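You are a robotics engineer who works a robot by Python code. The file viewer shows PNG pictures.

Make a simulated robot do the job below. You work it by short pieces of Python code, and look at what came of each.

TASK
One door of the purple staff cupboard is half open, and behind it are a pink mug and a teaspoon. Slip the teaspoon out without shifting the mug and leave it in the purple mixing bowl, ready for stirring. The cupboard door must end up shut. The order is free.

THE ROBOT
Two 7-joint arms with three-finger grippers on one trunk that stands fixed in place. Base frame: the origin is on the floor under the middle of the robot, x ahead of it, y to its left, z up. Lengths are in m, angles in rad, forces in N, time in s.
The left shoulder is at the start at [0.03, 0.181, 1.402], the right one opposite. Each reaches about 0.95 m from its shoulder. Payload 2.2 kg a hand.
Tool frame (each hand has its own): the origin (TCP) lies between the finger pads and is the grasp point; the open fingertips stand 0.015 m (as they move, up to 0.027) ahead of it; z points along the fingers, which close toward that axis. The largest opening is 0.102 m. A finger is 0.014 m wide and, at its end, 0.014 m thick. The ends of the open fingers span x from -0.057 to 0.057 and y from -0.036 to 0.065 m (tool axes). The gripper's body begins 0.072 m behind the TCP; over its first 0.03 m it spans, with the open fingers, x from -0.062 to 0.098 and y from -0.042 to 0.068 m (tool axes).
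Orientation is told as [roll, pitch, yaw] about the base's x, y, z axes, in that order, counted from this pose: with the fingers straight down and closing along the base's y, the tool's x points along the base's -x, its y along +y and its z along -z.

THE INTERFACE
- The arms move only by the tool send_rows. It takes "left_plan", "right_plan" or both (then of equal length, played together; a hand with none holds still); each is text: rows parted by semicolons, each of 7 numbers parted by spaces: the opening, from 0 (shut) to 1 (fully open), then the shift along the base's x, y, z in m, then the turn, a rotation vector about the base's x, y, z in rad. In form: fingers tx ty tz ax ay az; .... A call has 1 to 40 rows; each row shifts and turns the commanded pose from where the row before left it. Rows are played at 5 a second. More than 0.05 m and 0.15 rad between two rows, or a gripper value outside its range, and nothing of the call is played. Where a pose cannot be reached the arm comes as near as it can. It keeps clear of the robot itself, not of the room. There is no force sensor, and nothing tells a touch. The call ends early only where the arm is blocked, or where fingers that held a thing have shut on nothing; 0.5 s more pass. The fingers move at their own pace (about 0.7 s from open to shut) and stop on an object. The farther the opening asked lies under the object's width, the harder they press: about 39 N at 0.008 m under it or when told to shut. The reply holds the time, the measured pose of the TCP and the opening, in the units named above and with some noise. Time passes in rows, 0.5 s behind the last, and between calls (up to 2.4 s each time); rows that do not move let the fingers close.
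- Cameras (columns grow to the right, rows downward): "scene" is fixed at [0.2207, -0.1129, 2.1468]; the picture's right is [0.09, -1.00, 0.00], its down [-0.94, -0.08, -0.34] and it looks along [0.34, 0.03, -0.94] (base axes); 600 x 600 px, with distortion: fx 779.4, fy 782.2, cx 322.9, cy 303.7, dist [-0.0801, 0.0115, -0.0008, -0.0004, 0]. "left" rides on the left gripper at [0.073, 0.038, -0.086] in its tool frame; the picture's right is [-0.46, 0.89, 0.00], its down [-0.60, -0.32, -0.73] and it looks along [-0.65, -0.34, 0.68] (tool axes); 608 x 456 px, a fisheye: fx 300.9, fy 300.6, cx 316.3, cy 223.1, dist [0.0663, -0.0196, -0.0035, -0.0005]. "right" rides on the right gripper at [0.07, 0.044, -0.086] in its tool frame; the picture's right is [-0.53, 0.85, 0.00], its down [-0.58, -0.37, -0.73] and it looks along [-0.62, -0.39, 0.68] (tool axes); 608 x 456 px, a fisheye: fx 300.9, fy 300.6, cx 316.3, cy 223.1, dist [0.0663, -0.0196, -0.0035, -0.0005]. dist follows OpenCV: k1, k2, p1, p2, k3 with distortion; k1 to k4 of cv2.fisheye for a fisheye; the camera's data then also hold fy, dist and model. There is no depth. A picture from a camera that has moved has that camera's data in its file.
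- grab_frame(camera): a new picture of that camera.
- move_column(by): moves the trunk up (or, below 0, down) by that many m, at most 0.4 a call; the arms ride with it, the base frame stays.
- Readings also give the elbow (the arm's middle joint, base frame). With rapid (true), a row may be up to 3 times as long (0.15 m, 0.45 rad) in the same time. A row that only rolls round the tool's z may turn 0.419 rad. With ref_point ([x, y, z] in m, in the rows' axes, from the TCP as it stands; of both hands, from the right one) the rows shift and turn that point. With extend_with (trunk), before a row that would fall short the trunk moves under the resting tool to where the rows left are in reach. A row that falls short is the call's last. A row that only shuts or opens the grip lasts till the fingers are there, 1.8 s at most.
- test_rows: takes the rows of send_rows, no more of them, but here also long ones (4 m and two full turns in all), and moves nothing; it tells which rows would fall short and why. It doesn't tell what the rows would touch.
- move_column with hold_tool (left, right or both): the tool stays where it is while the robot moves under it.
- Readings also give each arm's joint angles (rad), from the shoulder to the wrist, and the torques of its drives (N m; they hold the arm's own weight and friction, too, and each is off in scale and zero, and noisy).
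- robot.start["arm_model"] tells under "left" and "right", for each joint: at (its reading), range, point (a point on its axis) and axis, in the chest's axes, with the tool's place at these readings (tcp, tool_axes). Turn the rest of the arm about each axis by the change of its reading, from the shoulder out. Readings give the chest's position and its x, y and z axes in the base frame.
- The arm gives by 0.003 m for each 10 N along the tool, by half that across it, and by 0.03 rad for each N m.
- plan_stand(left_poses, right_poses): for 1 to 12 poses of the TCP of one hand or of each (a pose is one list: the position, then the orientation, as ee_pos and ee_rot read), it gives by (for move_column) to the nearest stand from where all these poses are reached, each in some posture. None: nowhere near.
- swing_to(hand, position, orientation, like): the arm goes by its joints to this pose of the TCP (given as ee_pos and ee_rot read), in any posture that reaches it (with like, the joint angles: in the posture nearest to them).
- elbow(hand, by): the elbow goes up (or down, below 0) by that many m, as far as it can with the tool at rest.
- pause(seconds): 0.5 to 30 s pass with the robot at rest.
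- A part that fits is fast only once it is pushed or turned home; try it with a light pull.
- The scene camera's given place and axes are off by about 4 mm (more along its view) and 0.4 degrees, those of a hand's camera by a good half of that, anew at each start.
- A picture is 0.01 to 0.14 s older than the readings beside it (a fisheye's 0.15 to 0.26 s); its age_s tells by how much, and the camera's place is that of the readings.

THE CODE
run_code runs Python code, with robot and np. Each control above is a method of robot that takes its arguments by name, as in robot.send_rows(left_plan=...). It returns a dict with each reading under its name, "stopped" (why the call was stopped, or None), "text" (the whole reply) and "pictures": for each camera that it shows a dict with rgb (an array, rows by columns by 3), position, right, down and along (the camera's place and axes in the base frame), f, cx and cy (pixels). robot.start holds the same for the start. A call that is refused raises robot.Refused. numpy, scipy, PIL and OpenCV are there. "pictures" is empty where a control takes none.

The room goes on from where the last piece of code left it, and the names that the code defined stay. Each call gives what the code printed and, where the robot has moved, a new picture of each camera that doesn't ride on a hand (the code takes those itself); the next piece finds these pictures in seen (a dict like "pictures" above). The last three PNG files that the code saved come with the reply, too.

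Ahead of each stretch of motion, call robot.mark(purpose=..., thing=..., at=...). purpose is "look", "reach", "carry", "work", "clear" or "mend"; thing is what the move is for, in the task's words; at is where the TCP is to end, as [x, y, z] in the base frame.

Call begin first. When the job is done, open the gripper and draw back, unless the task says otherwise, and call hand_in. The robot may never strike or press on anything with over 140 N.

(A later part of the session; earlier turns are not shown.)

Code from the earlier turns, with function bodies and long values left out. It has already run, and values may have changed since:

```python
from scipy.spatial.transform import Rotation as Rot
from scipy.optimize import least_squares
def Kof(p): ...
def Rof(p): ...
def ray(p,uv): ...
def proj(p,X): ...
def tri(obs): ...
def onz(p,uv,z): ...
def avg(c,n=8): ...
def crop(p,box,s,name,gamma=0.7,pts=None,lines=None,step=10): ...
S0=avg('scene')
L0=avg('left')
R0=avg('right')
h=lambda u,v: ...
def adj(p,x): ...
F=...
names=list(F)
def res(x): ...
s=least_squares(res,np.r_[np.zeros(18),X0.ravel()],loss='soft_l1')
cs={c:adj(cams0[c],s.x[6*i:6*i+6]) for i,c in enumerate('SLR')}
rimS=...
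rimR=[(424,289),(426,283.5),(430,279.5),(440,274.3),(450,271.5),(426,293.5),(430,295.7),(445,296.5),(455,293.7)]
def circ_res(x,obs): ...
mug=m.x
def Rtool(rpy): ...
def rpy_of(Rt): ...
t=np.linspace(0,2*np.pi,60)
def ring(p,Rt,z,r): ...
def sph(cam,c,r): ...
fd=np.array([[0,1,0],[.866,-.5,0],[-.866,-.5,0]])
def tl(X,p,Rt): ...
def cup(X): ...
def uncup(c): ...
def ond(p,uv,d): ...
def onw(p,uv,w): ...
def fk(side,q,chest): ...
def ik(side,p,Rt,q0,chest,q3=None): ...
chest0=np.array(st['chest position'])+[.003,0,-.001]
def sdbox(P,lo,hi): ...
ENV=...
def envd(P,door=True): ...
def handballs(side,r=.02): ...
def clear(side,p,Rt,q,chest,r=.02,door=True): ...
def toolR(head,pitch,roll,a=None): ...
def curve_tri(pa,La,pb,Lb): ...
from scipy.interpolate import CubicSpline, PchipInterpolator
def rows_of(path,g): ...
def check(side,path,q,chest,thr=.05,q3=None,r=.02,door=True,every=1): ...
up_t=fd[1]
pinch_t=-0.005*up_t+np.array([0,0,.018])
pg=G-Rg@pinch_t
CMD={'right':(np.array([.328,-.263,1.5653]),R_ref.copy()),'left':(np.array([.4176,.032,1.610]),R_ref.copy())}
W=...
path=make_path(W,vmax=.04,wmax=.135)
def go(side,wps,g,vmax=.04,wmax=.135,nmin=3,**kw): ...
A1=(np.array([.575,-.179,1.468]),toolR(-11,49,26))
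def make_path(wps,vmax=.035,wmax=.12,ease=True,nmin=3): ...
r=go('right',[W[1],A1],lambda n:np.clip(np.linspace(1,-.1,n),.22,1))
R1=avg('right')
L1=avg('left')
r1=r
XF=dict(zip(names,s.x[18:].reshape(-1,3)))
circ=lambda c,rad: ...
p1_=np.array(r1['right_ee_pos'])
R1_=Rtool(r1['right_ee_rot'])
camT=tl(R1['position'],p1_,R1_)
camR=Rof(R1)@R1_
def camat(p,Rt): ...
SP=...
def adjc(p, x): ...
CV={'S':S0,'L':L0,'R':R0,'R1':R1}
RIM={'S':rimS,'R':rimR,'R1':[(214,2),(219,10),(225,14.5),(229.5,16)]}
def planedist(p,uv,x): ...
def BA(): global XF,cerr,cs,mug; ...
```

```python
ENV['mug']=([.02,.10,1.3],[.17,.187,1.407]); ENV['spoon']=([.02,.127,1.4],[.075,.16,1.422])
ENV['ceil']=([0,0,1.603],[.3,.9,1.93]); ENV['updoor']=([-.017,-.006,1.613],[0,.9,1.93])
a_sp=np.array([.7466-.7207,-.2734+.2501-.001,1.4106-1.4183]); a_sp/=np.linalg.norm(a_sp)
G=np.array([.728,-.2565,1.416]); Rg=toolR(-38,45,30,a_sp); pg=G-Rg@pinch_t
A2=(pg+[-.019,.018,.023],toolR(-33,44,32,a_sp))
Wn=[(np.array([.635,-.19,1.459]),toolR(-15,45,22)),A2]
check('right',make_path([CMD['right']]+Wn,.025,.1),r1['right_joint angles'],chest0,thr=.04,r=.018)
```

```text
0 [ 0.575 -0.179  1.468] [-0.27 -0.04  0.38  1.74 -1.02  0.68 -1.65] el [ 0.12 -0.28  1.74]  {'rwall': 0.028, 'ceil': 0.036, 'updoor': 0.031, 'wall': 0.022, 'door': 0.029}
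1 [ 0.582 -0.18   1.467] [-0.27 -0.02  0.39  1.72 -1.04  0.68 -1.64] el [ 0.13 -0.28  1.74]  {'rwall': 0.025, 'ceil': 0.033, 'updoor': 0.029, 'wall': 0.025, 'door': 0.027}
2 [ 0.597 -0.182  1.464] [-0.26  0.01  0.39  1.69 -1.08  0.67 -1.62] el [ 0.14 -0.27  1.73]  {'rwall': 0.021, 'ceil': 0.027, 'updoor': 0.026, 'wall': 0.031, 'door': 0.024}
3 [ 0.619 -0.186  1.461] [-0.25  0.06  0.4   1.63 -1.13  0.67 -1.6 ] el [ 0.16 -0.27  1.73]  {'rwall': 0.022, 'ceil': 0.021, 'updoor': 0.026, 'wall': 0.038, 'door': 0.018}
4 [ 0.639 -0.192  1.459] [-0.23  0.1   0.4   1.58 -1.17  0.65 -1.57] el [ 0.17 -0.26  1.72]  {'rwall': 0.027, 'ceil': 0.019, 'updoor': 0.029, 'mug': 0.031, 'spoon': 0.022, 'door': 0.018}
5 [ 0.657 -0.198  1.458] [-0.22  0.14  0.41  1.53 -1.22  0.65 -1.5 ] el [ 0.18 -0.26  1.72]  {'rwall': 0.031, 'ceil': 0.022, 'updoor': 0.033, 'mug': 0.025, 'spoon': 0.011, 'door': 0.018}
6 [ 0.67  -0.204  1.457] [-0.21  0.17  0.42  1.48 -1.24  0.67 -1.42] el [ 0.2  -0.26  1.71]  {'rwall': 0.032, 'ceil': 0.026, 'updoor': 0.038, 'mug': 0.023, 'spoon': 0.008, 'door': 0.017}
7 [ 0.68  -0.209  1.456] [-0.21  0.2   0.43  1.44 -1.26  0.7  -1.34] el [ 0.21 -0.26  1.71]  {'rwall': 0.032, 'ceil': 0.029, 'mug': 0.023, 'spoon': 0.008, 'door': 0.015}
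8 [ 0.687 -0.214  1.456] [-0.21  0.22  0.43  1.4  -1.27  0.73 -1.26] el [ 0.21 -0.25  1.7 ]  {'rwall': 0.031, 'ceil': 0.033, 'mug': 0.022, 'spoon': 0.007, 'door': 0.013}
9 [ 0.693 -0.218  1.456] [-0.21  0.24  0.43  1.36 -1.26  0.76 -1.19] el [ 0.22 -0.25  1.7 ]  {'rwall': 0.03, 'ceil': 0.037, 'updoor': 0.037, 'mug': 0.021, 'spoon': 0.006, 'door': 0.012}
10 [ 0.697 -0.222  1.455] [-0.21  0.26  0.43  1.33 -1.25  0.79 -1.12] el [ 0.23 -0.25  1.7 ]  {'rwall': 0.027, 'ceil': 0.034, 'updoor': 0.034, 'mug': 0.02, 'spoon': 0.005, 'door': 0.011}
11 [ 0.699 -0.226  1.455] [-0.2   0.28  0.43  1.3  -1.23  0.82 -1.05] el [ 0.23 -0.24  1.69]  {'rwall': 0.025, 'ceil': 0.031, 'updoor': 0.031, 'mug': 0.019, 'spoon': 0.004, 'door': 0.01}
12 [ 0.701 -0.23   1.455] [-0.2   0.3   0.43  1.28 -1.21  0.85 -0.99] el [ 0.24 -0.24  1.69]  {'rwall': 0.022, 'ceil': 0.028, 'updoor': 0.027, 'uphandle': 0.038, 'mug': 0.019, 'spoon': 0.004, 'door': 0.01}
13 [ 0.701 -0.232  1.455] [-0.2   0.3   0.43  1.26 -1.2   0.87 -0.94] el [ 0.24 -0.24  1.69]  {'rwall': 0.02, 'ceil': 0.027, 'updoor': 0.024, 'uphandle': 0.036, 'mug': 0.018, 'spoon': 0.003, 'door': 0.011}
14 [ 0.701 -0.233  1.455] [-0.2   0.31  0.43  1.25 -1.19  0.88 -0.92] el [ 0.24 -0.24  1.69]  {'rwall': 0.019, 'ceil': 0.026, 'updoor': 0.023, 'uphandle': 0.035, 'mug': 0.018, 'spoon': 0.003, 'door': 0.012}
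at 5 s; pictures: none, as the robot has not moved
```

```python
A2=(np.array([.706,-.240,1.458]),toolR(-33,43,35))
Wn=[(np.array([.635,-.192,1.462]),toolR(-14,44,24)),A2]
check('right',make_path([CMD['right']]+Wn,.028,.11),r1['right_joint angles'],chest0,thr=.03,r=.018,every=2)
r=go('right',Wn,.22,.028,.11)
S2=avg('scene');R2=avg('right');r2=r
crop(R2,(0,0,608,456),2,'a.png',step=20); crop(R2,(230,20,450,260),5,'b.png')
```

```text
0 [ 0.575 -0.179  1.468] [-0.27 -0.04  0.38  1.74 -1.02  0.68 -1.65] el [ 0.12 -0.28  1.74]  {'rwall': 0.028, 'wall': 0.022, 'door': 0.029}
2 [ 0.598 -0.183  1.465] [-0.26  0.    0.4   1.69 -1.09  0.66 -1.61] el [ 0.14 -0.27  1.73]  {'rwall': 0.02, 'ceil': 0.026, 'updoor': 0.026, 'door': 0.025}
4 [ 0.642 -0.195  1.461] [-0.22  0.09  0.41  1.58 -1.19  0.63 -1.53] el [ 0.17 -0.27  1.72]  {'rwall': 0.023, 'ceil': 0.018, 'updoor': 0.028, 'spoon': 0.021, 'door': 0.022}
6 [ 0.676 -0.21   1.459] [-0.2   0.18  0.42  1.46 -1.25  0.68 -1.41] el [ 0.2  -0.26  1.71]  {'ceil': 0.024, 'mug': 0.025, 'spoon': 0.01, 'door': 0.021}
8 [ 0.696 -0.225  1.458] [-0.2   0.26  0.41  1.36 -1.25  0.76 -1.29] el [ 0.22 -0.25  1.7 ]  {'ceil': 0.029, 'mug': 0.025, 'spoon': 0.01, 'door': 0.017}
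10 [ 0.705 -0.238  1.458] [-0.19  0.32  0.4   1.28 -1.22  0.85 -1.2 ] el [ 0.24 -0.25  1.69]  {'rwall': 0.028, 'ceil': 0.023, 'updoor': 0.02, 'mug': 0.024, 'spoon': 0.009, 'door': 0.016}
11 [ 0.706 -0.24   1.458] [-0.19  0.33  0.39  1.27 -1.21  0.87 -1.18] el [ 0.24 -0.24  1.69]  {'rwall': 0.027, 'ceil': 0.022, 'updoor': 0.018, 'mug': 0.023, 'spoon': 0.009, 'door': 0.017}
clock: 8.8
left_ee_pos: [0.4178, 0.0337, 1.61]
left_ee_rot: [0.001, 0.001, 0.003]
left_gripper_width: 0.1002
left_joint angles: [-0.646, 0.276, -0.038, 1.417, -0.281, 1.696, 0.641]
left_joint torques: [-3.75, -10.89, -9.92, -9.18, -0.14, 0.18, -0.1]
left_elbow: [0.1361, 0.2272, 1.7633]
right_ee_pos: [0.7046, -0.2376, 1.4588]
right_ee_rot: [-0.546, 0.642, 1.769]
right_gripper_width: 0.0216
right_joint angles: [-0.199, 0.318, 0.391, 1.276, -1.215, 0.873, -1.182]
right_joint torques: [-8.22, -21.64, -15.84, -7.97, -0.55, -0.08, -0.1]
right_elbow: [0.2328, -0.2425, 1.6958]
right joints allow a turn about the tool's z of: [4.363, -1.745]
trunk travel left (down, up): [-0.487, 0.053]
chest position: [0.0045, 0.0003, 1.4007]
chest axes: [[1.0, 0.0, -0.0029], [0.0, 1.0, 0.0004], [0.0029, -0.0004, 1.0]]
cmd [ 0.706 -0.24   1.458] [-0.5514  0.6424  1.7671] stopped None
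at 9 s; pictures: scene, a.png, b.png
```

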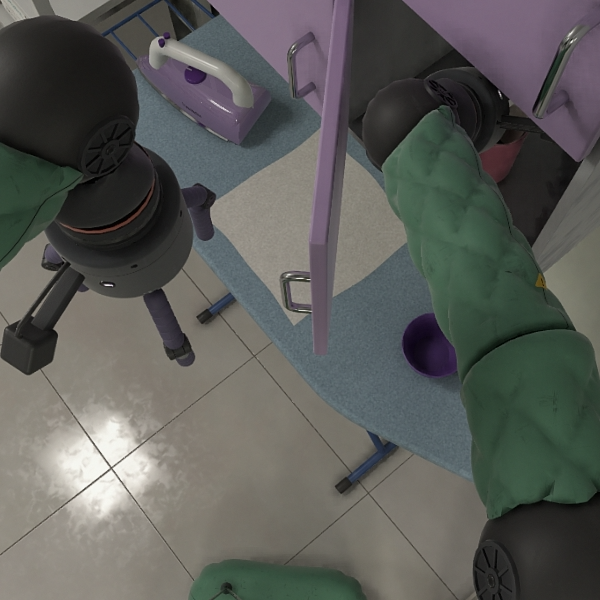

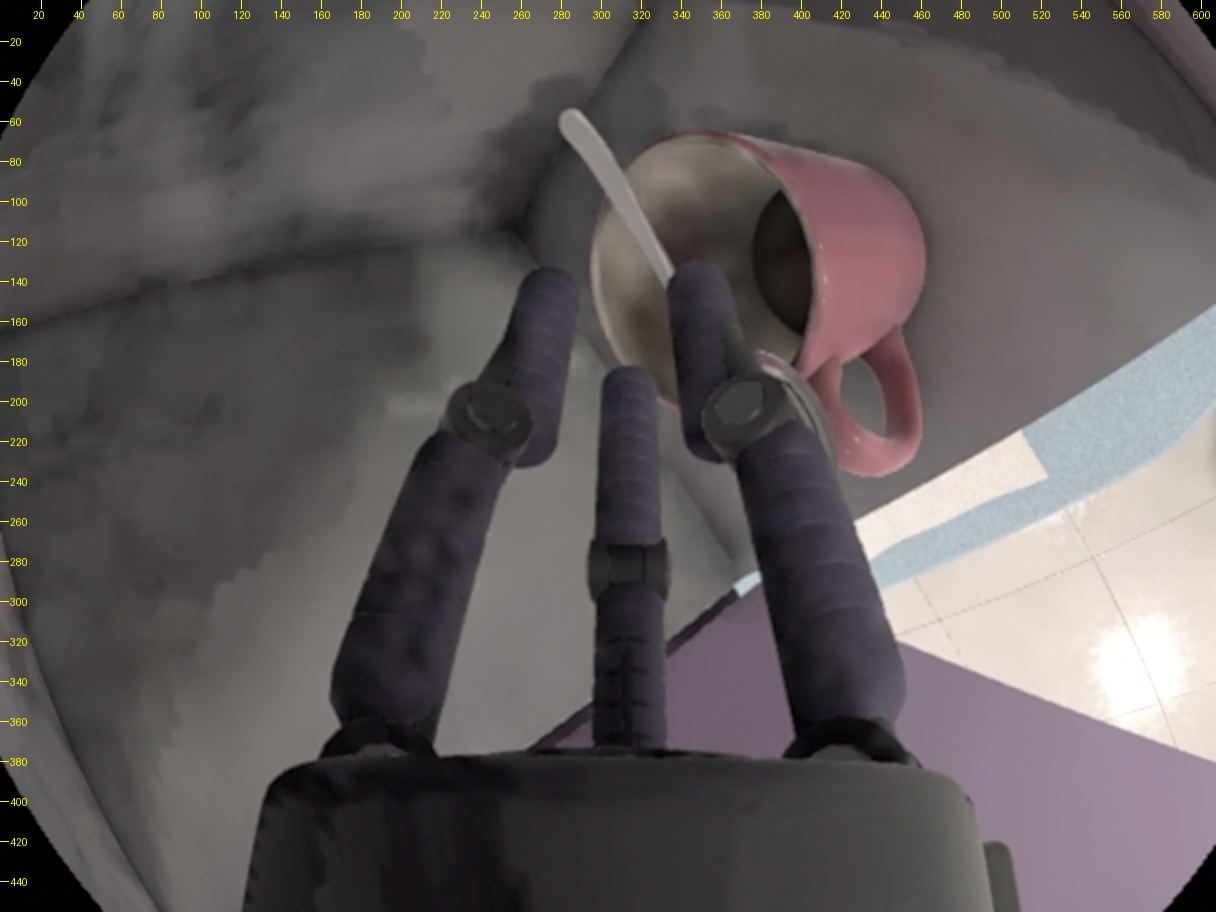

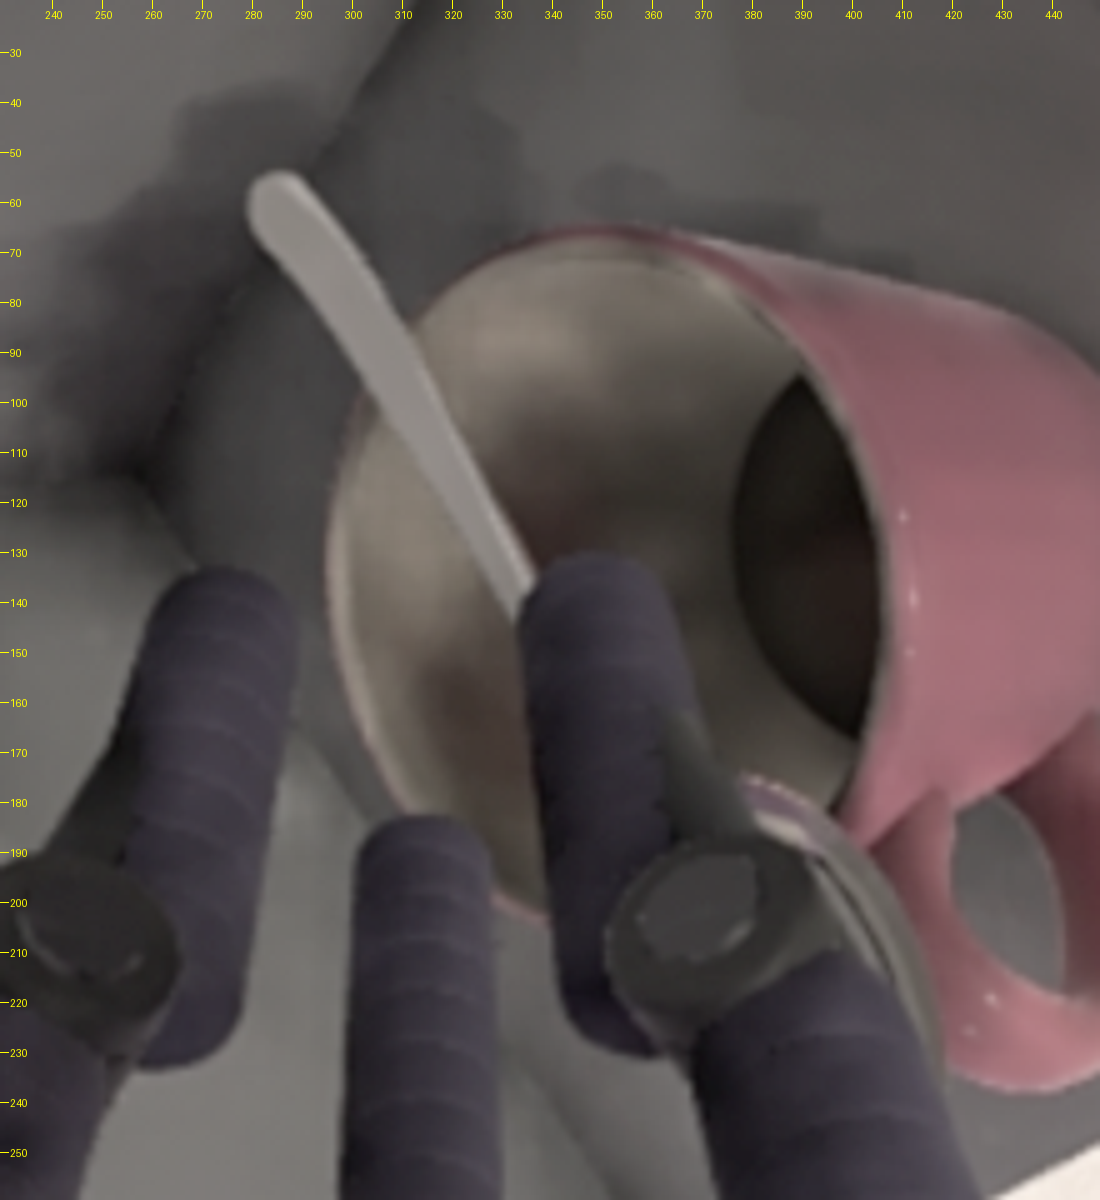

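```python
from scipy.ndimage import map_coordinates
def meas(side,n=8):
    return None
p2_=np.array(r2['right_ee_pos']);R2_=Rtool(r2['right_ee_rot'])
print(tl(R2['position'],p2_,R2_),Rof(R2)@R2_)
ps=[robot.grab_frame(camera='right') for i in range(3)]
print(ps[0].keys(),[p['pictures']['right']['position'] for p in ps])
crop(R0,(140,100,220,190),10,'a.png',gamma=.6); crop(R0,(410,90,490,180),10,'b.png',gamma=.6); crop(R0,(280,245,360,335),10,'c.png',gamma=.6)
```

```text
[ 0.0703  0.0448 -0.0854] [[-0.5333  0.8459  0.0004]
 [-0.5776 -0.3638 -0.7308]
 [-0.618  -0.39    0.6826]]
dict_keys(['stopped', 'text', 'taken', 'pictures']) [array([ 0.6288, -0.2799,  1.5407]), array([ 0.6288, -0.2799,  1.5407]), array([ 0.6288, -0.2799,  1.5407])]
at 9 s; pictures: a.png, b.png, c.png
```

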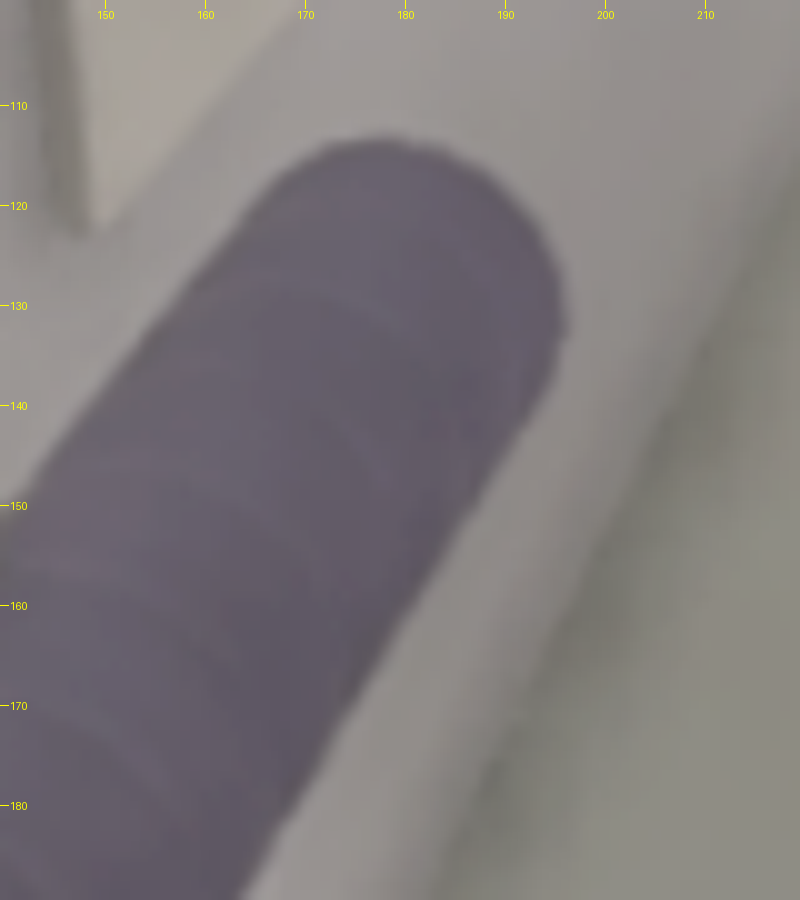

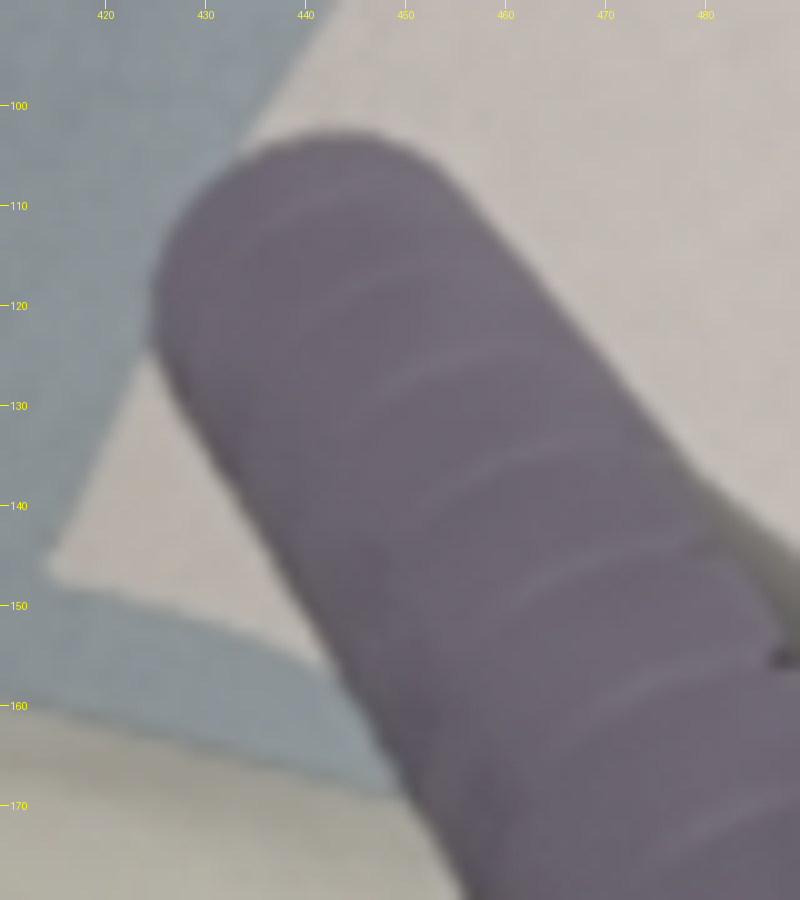

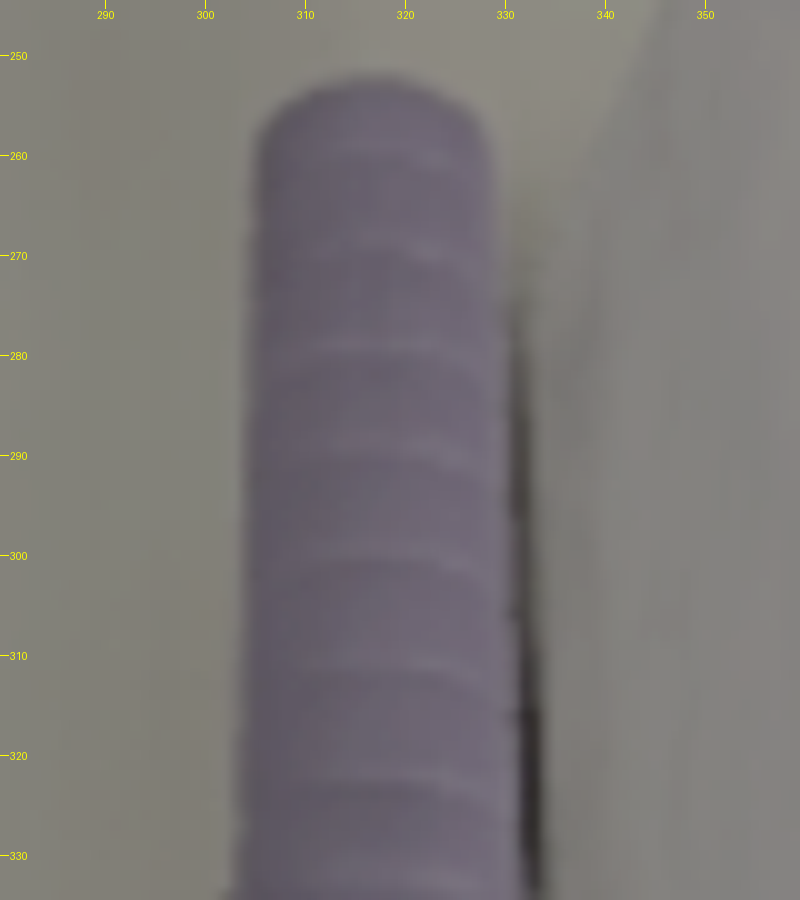

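```python
from scipy.spatial import ConvexHull
camT=np.array([.0703,.0443,-.086]); az=np.arctan2(.535,.845)
camR=np.array([[-.535,.8448,0],[-.5773,-.3656,-.7301],[-.6168,-.3906,.6833]])
CT=dict(R2); CT['position']=camT; CT['right'],CT['down'],CT['along']=camR
SIL=[(0,1,[(150,137.5),(158,127),(165,118.5),(171,114),(178,113),(185,114.7),(192,120.3),(196,129),(194.5,138),(186,152),(175,170),(164,189)]),
(0,0,[(455.5,179),(448,166),(440,152),(428,131),(424.5,121),(427,111),(434,104.5),(443,102.2),(451,104),(458,110.5),(468,122.5),(478,135)]),
(0,2,[(302.7,334),(303.5,300),(304.3,270),(305,258),(310,253.3),(317,251.7),(324,253.7),(328.5,259),(329.3,271),(330.3,300)]),
(1,1,[(259,143),(256,153),(262,137.7),(268,133.8),(274,132.7),(281,134),(286,138),(289.3,147),(287,163),(284,183),(280,207)]),
(1,0,[(333,145),(335,167),(337.5,190),(341,217),(336,136.5),(342,131.3),(349,130),(356,131.5),(361,136.3),(363.5,142),(367,154)]),
(1,2,[(300.3,192),(299,220),(297.5,255),(303,186),(308,183.2),(314,182.3),(321,183.5),(325.5,187),(327.5,193),(329,220),(330.3,255)])]
def padpts(i,r,zt,rho=.007,fil=.001):
    tt=np.linspace(0,2*np.pi,72,endpoint=False); o=[]
    for rr,z in [(rho,zt-.04),(rho,zt-fil),(rho-.3*fil,zt-.3*fil),(rho-fil,zt)]: o.append(np.c_[fd[i][0]*r+rr*np.cos(tt),fd[i][1]*r+rr*np.sin(tt),z+0*tt])
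    return np.vstack(o)
def fres(x):
    c=adjc(CT,x[:6]); r=[]
    for k,i,uvs in SIL:
        H=ConvexHull(proj(c,padpts(i,x[6+k],x[8+k],x[10]))).equations
        r+=list((np.array(uvs)@H[:,:2].T+H[:,2]).max(1)/.5)
    return np.r_[r,(x[:6]-cerr[2])/np.r_[[.0015]*3,[.002]*3],(x[6]-.057)/.0005,(x[7]-.0179)/.0005,(x[8]-.0155)/.001]
ff=least_squares(fres,np.r_[cerr[2],.057,.0179,.015,.026,.007],x_scale=.002); print(ff.x,ff.cost,len(ff.fun))
CV['R2']=R2
RIM['R2']=[(294.5,133),(296,115),(301,100),(316,81),(327,70.5),(340,66),(352,65.3),(365,68.5),(380,79),(392,93),(401,108),(407,126),(408.5,145),(405,168),(399,181),(337,203),(329,199.5),(309,179),(302,166),(296.5,149)]
F['end']={'R':(426,304.7),'R2':(281,55)}
F['clothA']['R2']=(523.5,237.5)
BA()
HL2=[(281.5,56),(286,61.5),(296,73.5),(307.5,90.5),(318,109),(328,128),(335,140)]
HS=[(483.5,121),(490,116),(497,111.3),(504,106.3),(511,101.3)]
print(curve_tri(cs['R2'],HL2[3:],cs['S'],[(470,130.5),(483.5,121),(497,111.3),(511,101.3),(545,77.5)]))
print(curve_tri(cs['R2'],HL2,cs['R'],[(455,285),(451,287.7),(446,290.7),(440,294.3),(435,297.3),(431,300.3),(426.5,304.3),(424,306.5)]))
```

```text
[ 0.0019  0.0022  0.0077 -0.0011  0.0015 -0.002   0.0552  0.018   0.0134
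  0.0256  0.0064] 94.74784746385782 76
[[-0.0022  0.0018  0.0009  0.0058 -0.0021  0.0013]
 [-0.0001  0.0002  0.001   0.     -0.0013  0.0001]
 [ 0.0013  0.0012 -0.0001 -0.0063  0.0009 -0.0008]
 [-0.0001  0.0001  0.      0.0004 -0.0002  0.0001]
 [-0.      0.      0.0001  0.     -0.0002  0.    ]
 [ 0.0001  0.0002 -0.0002 -0.      0.0003 -0.0005]
 [ 0.0003  0.0003  0.0001 -0.0008  0.0005  0.0005]
 [-0.0002 -0.0003  0.0001  0.0002 -0.0008 -0.0001]] 12.538766978240552 mug [ 0.729  -0.2563  1.4067  0.0392]
clothA [ 0.6381 -0.0188  0.8773] [[0.0, 0.2], [0.3, 0.3], [0.0, 0.1], [0.6, 0.2], [-0.4, -0.1]]
clothB [ 0.8356 -0.2256  0.8746] [[-0.0, 0.1], [-0.1, 0.1], [0.1, 0.1]]
inBR [ 0.5614 -0.29    1.3101] [[0.1, 0.1], [-0.1, 0.2], [-0.1, -0.1], [-0.1, 0.1]]
outBR [ 0.5527 -0.2984  1.2984] [[0.0, -0.2], [-0.2, 0.2], [-0.3, -0.4], [-0.1, 0.1]]
doorBo [ 0.4648 -0.0761  1.3069] [[0.4, 0.2], [0.2, -0.2], [0.3, 0.2]]
doorBi [ 0.4644 -0.0896  1.3084] [[-0.6, 0.1], [-0.4, 0.1], [0.2, 0.6], [0.2, 0.1]]
doorTo [ 0.4652 -0.0769  1.6045] [[-0.1, -0.2], [-0.1, -0.1]]
doorTi [ 0.4648 -0.0896  1.6047] [[-0.0, -0.0], [-0.0, -0.0]]
nhT [ 0.7844 -0.0455  1.4497] [[-0.0, -0.0], [-0.0, -0.0]]
nhB [ 0.7859 -0.0458  1.3569] [[0.0, 0.1], [0.1, 0.0]]
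bowl [ 0.6133 -0.2572  0.9182] [[-0.0, -0.1], [-0.2, -0.1], [0.0, 0.1]]
bowlbot [ 0.6126 -0.2568  0.8678] [[0.1, -0.2], [-0.1, -0.2], [-0.0, 0.2]]
foot2 [0.9294 0.3062 0.0129] [[-0.0, -0.6], [-0.5, -0.4], [0.0, -0.5]]
neck [ 0.7088 -0.2405  1.4219] [[0.5, -0.0], [0.8, -0.3]]
tip [ 0.677  -0.2063  1.4205] [[-0.1, 0.1], [-0.0, -0.0]]
end [ 0.7782 -0.307   1.4066] [[-0.0, 0.0], [-0.0, 0.0]]
[[ 0.7592 -0.2834  1.4033  0.0003]
 [ 0.7465 -0.2722  1.4079  0.0001]
 [ 0.7341 -0.2625  1.4141  0.0001]
 [ 0.7276 -0.2567  1.4161  0.    ]]
[[ 0.7777 -0.3063  1.4067  0.0001]
 [ 0.7733 -0.3022  1.407   0.    ]
 [ 0.7635 -0.2938  1.4082  0.    ]
 [ 0.7526 -0.2831  1.4099  0.0001]
 [ 0.7424 -0.2725  1.4126  0.    ]
 [ 0.7336 -0.2625  1.4146  0.0001]
 [ 0.7273 -0.2567  1.4165  0.    ]]
at 9 s; pictures: none, as the robot has not moved
```

```python
def padpts2(i,r,zt,a,b,tap,tilt,fil):
    tt=np.linspace(0,2*np.pi,72,endpoint=False); o=[]; er=fd[i]; et=np.cross([0,0,1.],er)
    for k,dz in [(tap,-.04),(0,-fil),(-.3*fil,-.3*fil),(-fil,0)]:
        o.append(np.outer(r-tilt*dz+(a+k)*np.cos(tt),er)+np.outer((b+k)*np.sin(tt),et)+[0,0,zt+dz])
    return np.vstack(o)
def fres(x):
    c=adjc(CT,x[:6]); r=[]
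    for k,i,uvs in SIL:
        H=ConvexHull(proj(c,padpts2(i,x[6+k],x[8+k],*x[10:15]))).equations
        r+=list((np.array(uvs)@H[:,:2].T+H[:,2]).max(1)/.5)
    return np.r_[r,(x[:6]-cerr[2])/np.r_[[.001]*3,[.002]*3],(x[14]-.001)/.002]
ff=least_squares(fres,np.r_[cerr[2],.057,.0179,.015,.026,.007,.007,0,0,.001],x_scale=.002); print(ff.x,ff.cost,len(ff.fun))
x=ff.x; CTc=adjc(CT,x[:6])
def outl(c,P): pp=proj(c,P); v=ConvexHull(pp).vertices; return pp[np.r_[v,v[0]]]
crop(R1,(210,110,420,310),5,'a.png',gamma=.5,lines=[outl(CTc,padpts2(i,x[7],x[9],*x[10:15])) for i in range(3)])
crop(S0,(135,275,215,375),10,'b.png',gamma=.5)
```

```text
[ 0.0019  0.0052  0.0042 -0.007   0.0012 -0.0021  0.0549  0.0177  0.0076
  0.0196  0.0053  0.0053  0.0015  0.0325 -0.0012] 34.486092841190555 74
at 9 s; pictures: a.png, b.png
```

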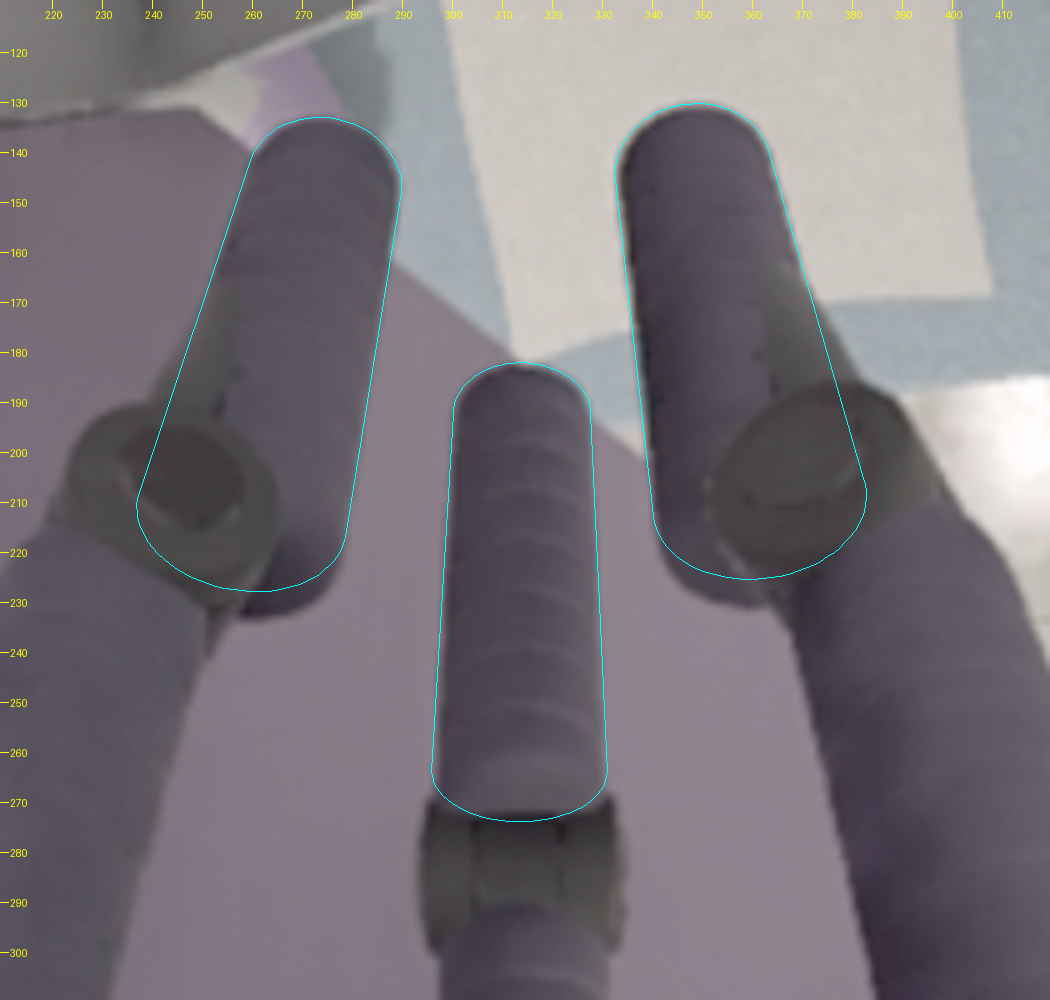

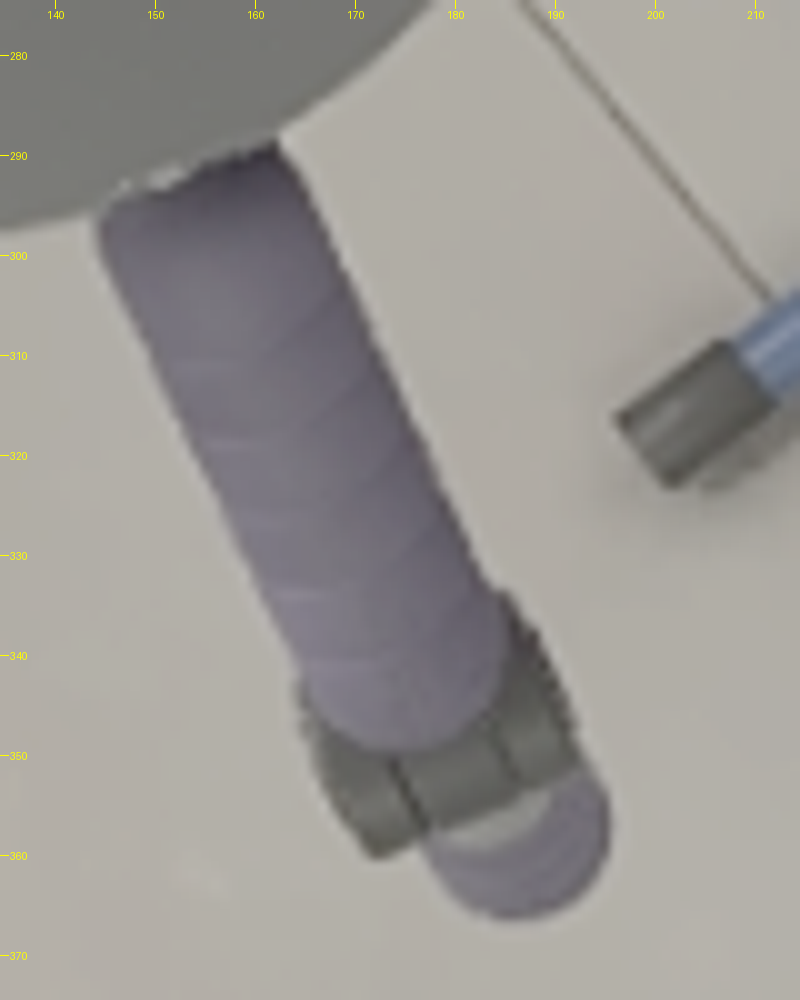

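```python
def fres(x):
    c=adjc(CT,x[:6]); r=[]
    for k,i,uvs in SIL:
        H=ConvexHull(proj(c,padpts(i,x[6+k],x[8+k],x[10]))).equations
        r+=list((np.array(uvs)@H[:,:2].T+H[:,2]).max(1)/.5)
    return np.r_[r,(x[:6]-cerr[2])/np.r_[[.002]*3,[.002]*3],(x[6]-.058)/.0002,(x[7]-.0189)/.0005,(x[8]-.015)/.0005]
ff=least_squares(fres,np.r_[cerr[2],.058,.0189,.015,.026,.007],method='lm'); print(ff.x,ff.cost,ff.fun.round(1))
xf=ff.x; CTc=adjc(CT,xf[:6])
def BA(rprior=None):
    global cs,XF,mug,cerr
    names=list(F); cn=list(CV); nv=len(cn)
    X0=np.array([tri([(CV[c],uv) for c,uv in F[n].items()])[0] for n in names])
    def getc(x): return {c:adjc(CV[c],x[6*'SLR'.index(c[0]):][:6]+x[18+6*i:][:6]) for i,c in enumerate(cn)}
    k0=18+6*nv; mu=np.zeros(k0); mu[12:18]=xf[:6]
    def res(x):
        cs=getc(x); X=x[k0+4:].reshape(-1,3); r=[]
        for n,Xn in zip(names,X):
            for c,uv in F[n].items(): r+=list((proj(cs[c],Xn)[0]-uv)/0.7)
        for c,uvs in RIM.items():
            m=x[k0:k0+4]; tt=np.linspace(0,2*np.pi,361); pp=proj(cs[c],np.c_[m[0]+m[3]*np.cos(tt),m[1]+m[3]*np.sin(tt),m[2]+0*tt])
            for uv in uvs:
                k=np.argmin(np.linalg.norm(pp[:-1]-uv,axis=1)); e=pp[k+1]-pp[k]; e/=np.linalg.norm(e); w=uv-pp[k]; r.append((e[0]*w[1]-e[1]*w[0])/1.5)
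        sig=np.r_[[.003,.003,.005],[.005]*3,[.002]*3,[.004]*3,[.0007]*3,[.002]*3,np.tile([.0008]*3+[.0015]*3,nv)]
        return np.r_[r,(x[:k0]-mu)/sig]
    s=least_squares(res,np.r_[mu,mug,X0.ravel()],loss='soft_l1',x_scale=.003,max_nfev=30)
    cs=getc(s.x); XF=dict(zip(names,s.x[k0+4:].reshape(-1,3))); mug=s.x[k0:k0+4]; cerr=s.x[:18].reshape(3,6)
    print(s.x[:k0].reshape(-1,6),s.cost,'mug',mug)
    for n in names: print(n,XF[n])
BA()
Ha=curve_tri(cs['R2'],HL2[4:],cs['S'],[(470,130.5),(483.5,121),(497,111.3),(511,101.3),(545,77.5)]);print(Ha)
Hb=curve_tri(cs['R2'],HL2,cs['R'],[(455,285),(451,287.7),(446,290.7),(440,294.3),(435,297.3),(431,300.3),(426.5,304.3),(424,306.5)]);print(Hb)
def toolfromcam(c):
    Rt=Rof(c).T@Rof(CTc); return c['position']-Rt@CTc['position'],Rt
pv,Rv=toolfromcam(cs['R2']); print('tool by vision',pv,rpy_of(Rv),'cmd',CMD['right'][0],rpy_of(CMD['right'][1]))
print('widths',[np.linalg.norm(onz(cs['S'],a,z)-onz(cs['S'],b,z)) for a,b,z in [((484,118.3),(486.3,121.5),1.421),((496,109.8),(498.3,113),1.416),((509,99.5),(512.8,103.5),1.411)]])
```

```text
[ 0.0021  0.0016  0.0049 -0.0009  0.0005 -0.0027  0.0571  0.0185  0.0148
  0.0274  0.0067] 124.23823088220871 [ 0.4 -0.1 -1.3 -1.1 -0.7  0.2  1.   2.2  2.9  1.5 -0.6 -1.6 -2.5 -1.4
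 -0.3  1.3  1.1  1.6  0.8 -0.3 -1.3 -1.1  0.7  1.9 10.   0.1  0.3  1.4
  2.2  3.   1.7  0.   0.1  0.4 -0.9 -0.3 -1.1 -0.6  0.1  1.1  0.8  0.
 -0.7 -1.8 -3.8  0.1 -0.7 -2.3  2.2 -0.5  0.4 -0.1 -0.2 -2.  -1.7 -0.1
 -0.1 -0.8 -1.8  1.   0.5  0.2  0.9  0.8 -0.3  0.7  0.8  0.4  0.2  2.5
  2.7 -0.2 -1.  -4.7 -0.7 -0.4]
[[-0.0023  0.001   0.0039  0.0048 -0.0028 -0.0004]
 [ 0.0003 -0.0003  0.0022  0.0017  0.      0.0002]
 [ 0.0025  0.0013  0.0041 -0.0029  0.0009 -0.0031]
 [-0.0001  0.0001  0.0001  0.0003 -0.0002 -0.    ]
 [ 0.0001 -0.      0.0003  0.0002  0.      0.    ]
 [ 0.0004 -0.     -0.0005 -0.0002  0.0006 -0.0008]
 [ 0.0002 -0.0001 -0.0003 -0.0009  0.0003  0.0005]
 [-0.0001 -0.0003  0.      0.0002 -0.0008  0.    ]] 15.043835241825475 mug [ 0.731  -0.2551  1.4026  0.0393]
clothA [ 0.6407 -0.0173  0.8675]
clothB [ 0.838  -0.2246  0.8676]
inBR [ 0.5624 -0.2891  1.3076]
outBR [ 0.5538 -0.2975  1.2958]
doorBo [ 0.4659 -0.0756  1.3035]
doorBi [ 0.4657 -0.0892  1.305 ]
doorTo [ 0.4659 -0.0762  1.6029]
doorTi [ 0.4655 -0.0889  1.603 ]
nhT [ 0.7841 -0.0443  1.448 ]
nhB [ 0.7858 -0.0445  1.3551]
bowl [ 0.6163 -0.2572  0.9086]
bowlbot [ 0.6158 -0.2569  0.857 ]
foot2 [ 0.9333  0.3114 -0.0072]
neck [ 0.7109 -0.2396  1.4176]
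tip [ 0.6784 -0.2051  1.4166]
end [ 0.7821 -0.3063  1.4012]
[[ 0.7481 -0.2712  1.4046  0.0001]
 [ 0.7358 -0.2613  1.4105  0.0001]
 [ 0.7293 -0.2555  1.4126  0.    ]]
[[ 0.7817 -0.3056  1.4012  0.    ]
 [ 0.777  -0.3015  1.4017  0.0001]
 [ 0.767  -0.2929  1.403   0.0001]
 [ 0.7557 -0.282   1.405   0.0001]
 [ 0.7454 -0.2713  1.4076  0.    ]
 [ 0.7363 -0.2612  1.4098  0.    ]
 [ 0.73   -0.2553  1.4116  0.    ]]
tool by vision [ 0.7039 -0.2387  1.4583] [-0.5463  0.6415  1.7723] cmd [ 0.706 -0.24   1.458] [-0.5514  0.6424  1.7671]
widths [np.float64(0.004613663662349761), np.float64(0.004675929879886116), np.float64(0.006472698845571798)]
at 9 s; pictures: none, as the robot has not moved
```

```python
def padpts(i,r,zt,rho=.007,fil=.001):
    tt=np.linspace(0,2*np.pi,72,endpoint=False); o=[]
    for rr,z in [(rho,zt-.055),(rho,zt-fil),(rho-.3*fil,zt-.3*fil),(rho-fil,zt)]: o.append(np.c_[fd[i][0]*r+rr*np.cos(tt),fd[i][1]*r+rr*np.sin(tt),z+0*tt])
    return np.vstack(o)
c0=np.array([0.0013,0.0012,-0.0001,-0.0063,0.0009,-0.0008])
for sg in [(.01,.01,.01),(.0004,.0007,.0007)]:
    def fres(x):
        c=adjc(CT,x[:6]); r=[]
        for k,i,uvs in SIL:
            H=ConvexHull(proj(c,padpts(i,x[6+k],x[8+k],x[10],x[11]))).equations
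            r+=list((np.array(uvs)@H[:,:2].T+H[:,2]).max(1)/.5)
        return np.r_[r,(x[:6]-c0)/np.r_[[.002]*3,[.002]*3],(x[6]-.058)/sg[0],(x[7]-.0189)/sg[1],(x[8]-.015)/sg[2],(x[7]-x[6]+.0391)/sg[0]]
    ff=least_squares(fres,np.r_[c0,.058,.0189,.015,.026,.007,.001],method='lm'); print(ff.x,ff.cost,np.abs(ff.fun).max())
xf=ff.x; CTc=adjc(CT,xf[:6]); BA()
Ha=curve_tri(cs['R2'],HL2[4:],cs['S'],[(470,130.5),(483.5,121),(497,111.3),(511,101.3),(545,77.5)]);print(Ha)
Hb=curve_tri(cs['R2'],HL2,cs['R'],[(455,285),(451,287.7),(446,290.7),(440,294.3),(435,297.3),(431,300.3),(426.5,304.3),(424,306.5)]);print(Hb)
pv,Rv=toolfromcam(cs['R2']); print('tool by vision',pv,rpy_of(Rv))
```

```text
[ 0.0019 -0.0009 -0.0028 -0.0012  0.0027 -0.0008  0.0624  0.0204  0.0226
  0.0362  0.0072  0.0027] 65.00525143629665 3.5591035649125615
[ 0.0018  0.0032  0.0012 -0.0011  0.0027 -0.0008  0.0583  0.019   0.0151
  0.0278  0.0067  0.0027] 70.86049369558161 3.606651496956488
[[-0.0022  0.001   0.003   0.0047 -0.0024  0.0002]
 [-0.0003  0.0004  0.0011  0.0009 -0.0012 -0.0003]
 [ 0.0018  0.0028  0.0009 -0.0034  0.0018 -0.0017]
 [-0.0001  0.0001  0.0001  0.0003 -0.0002  0.    ]
 [-0.      0.0001  0.0002  0.0001 -0.0002 -0.    ]
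 [ 0.0002 -0.0002 -0.0003 -0.0001  0.0002 -0.0012]
 [ 0.0001  0.0001 -0.0001 -0.0012  0.0001  0.0005]
 [-0.0002 -0.0004 -0.0001  0.0002 -0.0008  0.    ]] 13.580271554571025 mug [ 0.7283 -0.2551  1.4067  0.039 ]
clothA [ 0.6379 -0.0184  0.8757]
clothB [ 0.8338 -0.2246  0.876 ]
inBR [ 0.5607 -0.2889  1.3114]
outBR [ 0.552  -0.2973  1.2997]
doorBo [ 0.4645 -0.0759  1.3076]
doorBi [ 0.4643 -0.0895  1.3091]
doorTo [ 0.465  -0.0766  1.6047]
doorTi [ 0.4646 -0.0893  1.6049]
nhT [ 0.7825 -0.045   1.4504]
nhB [ 0.784  -0.0453  1.3579]
bowl [ 0.6134 -0.2569  0.9167]
bowlbot [ 0.6127 -0.2565  0.8658]
foot2 [0.9248 0.3055 0.0184]
neck [ 0.708  -0.2395  1.422 ]
tip [ 0.6761 -0.2053  1.4204]
end [ 0.7777 -0.3057  1.4063]
[[ 0.7455 -0.271   1.4082  0.0001]
 [ 0.7333 -0.2612  1.414   0.0001]
 [ 0.7266 -0.2555  1.4164  0.0001]]
[[ 0.7774 -0.3051  1.4061  0.    ]
 [ 0.773  -0.301   1.4065  0.    ]
 [ 0.7632 -0.2925  1.4076  0.0001]
 [ 0.752  -0.2818  1.4097  0.0001]
 [ 0.7419 -0.2712  1.4122  0.0001]
 [ 0.7328 -0.2613  1.4145  0.0001]
 [ 0.7267 -0.2554  1.4163  0.    ]]
tool by vision [ 0.7046 -0.2386  1.4584] [-0.5481  0.6415  1.7714]
at 9 s; pictures: none, as the robot has not moved
```

```python
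def padpts2(i,r,zt,a,b,tap,tilt,fil):
    tt=np.linspace(0,2*np.pi,72,endpoint=False); o=[]; er=fd[i]; et=np.cross([0,0,1.],er)
    for k,dz in [(tap,-.055),(0,-fil),(-.3*fil,-.3*fil),(-fil,0)]:
        o.append(np.outer(r-tilt*dz+(a+k)*np.cos(tt),er)+np.outer((b+k)*np.sin(tt),et)+[0,0,zt+dz])
    return np.vstack(o)
def fres(x):
    c=adjc(CT,x[:6]); r=[]
    for k,i,uvs in SIL:
        H=ConvexHull(proj(c,padpts2(i,x[6+k],x[8+k],*x[10:15]))).equations
        r+=list((np.array(uvs)@H[:,:2].T+H[:,2]).max(1)/.5)
    return np.r_[r,(x[:6]-c0)/np.r_[[.002]*3,[.002]*3],(x[8]-.015)/.0007,(x[7]-x[6]+.0391)/.0003,(x[14]-.0015)/.0005]
ff=least_squares(fres,np.r_[c0,.058,.0189,.015,.026,.007,.007,0,0,.001],method='lm'); print(ff.x,ff.cost,np.abs(ff.fun).max())
xf=ff.x; CTc=adjc(CT,xf[:6]); BA()
Ha=curve_tri(cs['R2'],HL2[4:],cs['S'],[(470,130.5),(483.5,121),(497,111.3),(511,101.3),(545,77.5)]);print(Ha)
Hb=curve_tri(cs['R2'],HL2,cs['R'],[(455,285),(451,287.7),(446,290.7),(440,294.3),(435,297.3),(431,300.3),(426.5,304.3),(424,306.5)]);print(Hb)
pv,Rv=toolfromcam(cs['R2']); print('tool by vision',pv,rpy_of(Rv))
```

```text
[ 0.002   0.0018  0.0019 -0.0052  0.0014 -0.0015  0.0579  0.0186  0.0149
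  0.0275  0.0068  0.0068  0.0003  0.0352  0.0014] 12.1948287021734 1.5628942321379782
[[-0.0023  0.0015  0.0031  0.0054 -0.0023  0.0003]
 [-0.0001  0.      0.0015  0.0005 -0.0009 -0.0001]
 [ 0.002   0.0016  0.0016 -0.0055  0.0013 -0.002 ]
 [-0.0001  0.0001  0.0001  0.0003 -0.0002  0.    ]
 [-0.      0.      0.0002  0.0001 -0.0001 -0.    ]
 [ 0.0002 -0.0001 -0.0003  0.0003  0.0004 -0.0008]
 [ 0.0001  0.0001 -0.0001 -0.0007  0.0003  0.0005]
 [-0.0002 -0.0003  0.      0.0002 -0.0008 -0.0001]] 11.92885637741362 mug [ 0.7292 -0.2555  1.4055  0.0391]
clothA [ 0.6384 -0.0185  0.8754]
clothB [ 0.8353 -0.2249  0.8742]
inBR [ 0.5614 -0.2892  1.3101]
outBR [ 0.5528 -0.2976  1.2984]
doorBo [ 0.4651 -0.076   1.3063]
doorBi [ 0.4647 -0.0896  1.3077]
doorTo [ 0.4652 -0.0766  1.604 ]
doorTi [ 0.4649 -0.0893  1.6042]
nhT [ 0.7832 -0.045   1.4497]
nhB [ 0.7849 -0.0453  1.357 ]
bowl [ 0.6138 -0.2569  0.9169]
bowlbot [ 0.6131 -0.2565  0.8662]
foot2 [0.929  0.3068 0.0103]
neck [ 0.7089 -0.2397  1.4209]
tip [ 0.6771 -0.2056  1.4191]
end [ 0.7783 -0.306   1.4055]
[[ 0.7466 -0.2714  1.4069  0.0001]
 [ 0.7343 -0.2615  1.4127  0.0001]
 [ 0.7277 -0.2558  1.4151  0.0001]]
[[ 0.7779 -0.3053  1.4055  0.    ]
 [ 0.7733 -0.3012  1.4059  0.    ]
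 [ 0.7635 -0.2929  1.4072  0.0001]
 [ 0.7526 -0.2822  1.4089  0.    ]
 [ 0.7423 -0.2717  1.4116  0.0001]
 [ 0.7336 -0.2617  1.4136  0.    ]
 [ 0.7273 -0.2559  1.4155  0.    ]]
tool by vision [ 0.7046 -0.2386  1.4583] [-0.5465  0.6428  1.771 ]
at 9 s; pictures: none, as the robot has not moved
```

```python
hd,sl=np.radians([-43.7,-13]); a_sp=np.array([np.cos(hd)*np.cos(sl),np.sin(hd)*np.cos(sl),np.sin(sl)])
G=np.array([.7262,-.2549,1.4155]); pinch_t=-0.0052*up_t+np.array([0,0,.0205])
Rg=toolR(-38.5,45,30,a_sp); pg=G-Rg@pinch_t
off=CMD['right'][0]-pv; dR=CMD['right'][1]@Rv.T
print(pg,off,np.degrees(np.arccos(Rg[:,2]@a_sp)))
check('right',make_path([(pv,Rv),(pg,Rg)],.012,.06),r2['right_joint angles'],chest0,thr=.03,r=.0186)
r=go('right',[(pg+off,dR@Rg)],.22,.012,.06)
R3=avg('right');r3=r
c3=adjc(R3,cerr[2]+np.array([-0.0002,-0.0003,0,0.0002,-0.0008,-0.0001]))
pv3,Rv3=toolfromcam(c3); print(pv3,pg,rpy_of(Rv3),rpy_of(Rg))
HC=np.vstack([Hb[:,:3],XF['neck']])
crop(R3,(220,50,440,300),5,'a.png',lines=[proj(c3,HC),proj(c3,circ(mug,mug[3]))],pts=np.vstack([proj(CTc,pinch_t),proj(c3,XF['tip'])]))
```

```text
[ 0.7172 -0.2488  1.4336] [ 0.0014 -0.0014 -0.0003] 32.3052878569977
0 [ 0.705 -0.239  1.458] [-0.2   0.33  0.39  1.27 -1.21  0.87 -1.19] el [ 0.24 -0.24  1.69]  {'rwall': 0.027, 'ceil': 0.022, 'updoor': 0.019, 'mug': 0.024, 'spoon': 0.009, 'door': 0.015}
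1 [ 0.706 -0.239  1.456] [-0.19  0.33  0.39  1.26 -1.21  0.88 -1.17] el [ 0.24 -0.24  1.69]  {'rwall': 0.028, 'ceil': 0.023, 'updoor': 0.019, 'mug': 0.021, 'spoon': 0.007, 'door': 0.015}
2 [ 0.708 -0.241  1.452] [-0.19  0.35  0.39  1.25 -1.21  0.88 -1.15] el [ 0.25 -0.24  1.69]  {'rwall': 0.028, 'ceil': 0.024, 'updoor': 0.019, 'uphandle': 0.029, 'mug': 0.017, 'spoon': 0.002, 'door': 0.015}
3 [ 0.711 -0.244  1.446] [-0.18  0.37  0.39  1.23 -1.2   0.9  -1.12] el [ 0.25 -0.24  1.68]  {'rwall': 0.028, 'ceil': 0.025, 'updoor': 0.02, 'uphandle': 0.028, 'mug': 0.011, 'spoon': -0.0, 'door': 0.015}
4 [ 0.714 -0.246  1.44 ] [-0.18  0.39  0.39  1.21 -1.2   0.91 -1.09] el [ 0.26 -0.24  1.68]  {'rwall': 0.029, 'ceil': 0.025, 'updoor': 0.021, 'uphandle': 0.028, 'mug': 0.004, 'spoon': -0.0, 'door': 0.015}
5 [ 0.716 -0.248  1.436] [-0.18  0.4   0.39  1.2  -1.19  0.92 -1.07] el [ 0.26 -0.24  1.68]  {'rwall': 0.029, 'ceil': 0.025, 'updoor': 0.02, 'uphandle': 0.028, 'mug': 0.0, 'spoon': -0.004, 'door': 0.015}
6 [ 0.717 -0.249  1.434] [-0.17  0.41  0.39  1.19 -1.19  0.93 -1.06] el [ 0.26 -0.24  1.67]  {'rwall': 0.029, 'ceil': 0.025, 'updoor': 0.02, 'uphandle': 0.028, 'mug': -0.002, 'spoon': -0.004, 'door': 0.015}
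clock: 10.6
left_ee_pos: [0.4178, 0.0338, 1.61]
left_ee_rot: [0.001, 0.001, 0.003]
left_gripper_width: 0.1002
left_joint angles: [-0.646, 0.274, -0.038, 1.417, -0.281, 1.696, 0.641]
left_joint torques: [-4.03, -10.2, -10.26, -9.29, -0.11, 0.22, -0.12]
left_elbow: [0.1361, 0.2272, 1.7633]
right_ee_pos: [0.7159, -0.2493, 1.4338]
right_ee_rot: [-0.568, 0.579, 1.608]
right_gripper_width: 0.0216
right_joint angles: [-0.176, 0.398, 0.391, 1.197, -1.197, 0.923, -1.056]
right_joint torques: [-7.71, -22.58, -16.21, -8.07, -0.65, -0.1, -0.09]
right_elbow: [0.2587, -0.2377, 1.6788]
right joints allow a turn about the tool's z of: [4.363, -1.92]
trunk travel left (down, up): [-0.487, 0.053]
chest position: [0.0048, 0.0004, 1.4007]
chest axes: [[1.0, 0.0, -0.0031], [0.0, 1.0, 0.0003], [0.0031, -0.0003, 1.0]]
cmd [ 0.7186 -0.2502  1.4333] [-0.5712  0.576   1.6041] stopped None
[ 0.7168 -0.2502  1.4335] [ 0.7172 -0.2488  1.4336] [-0.5719  0.5782  1.6095] [-0.5666  0.577   1.6076]
at 11 s; pictures: scene, a.png
```

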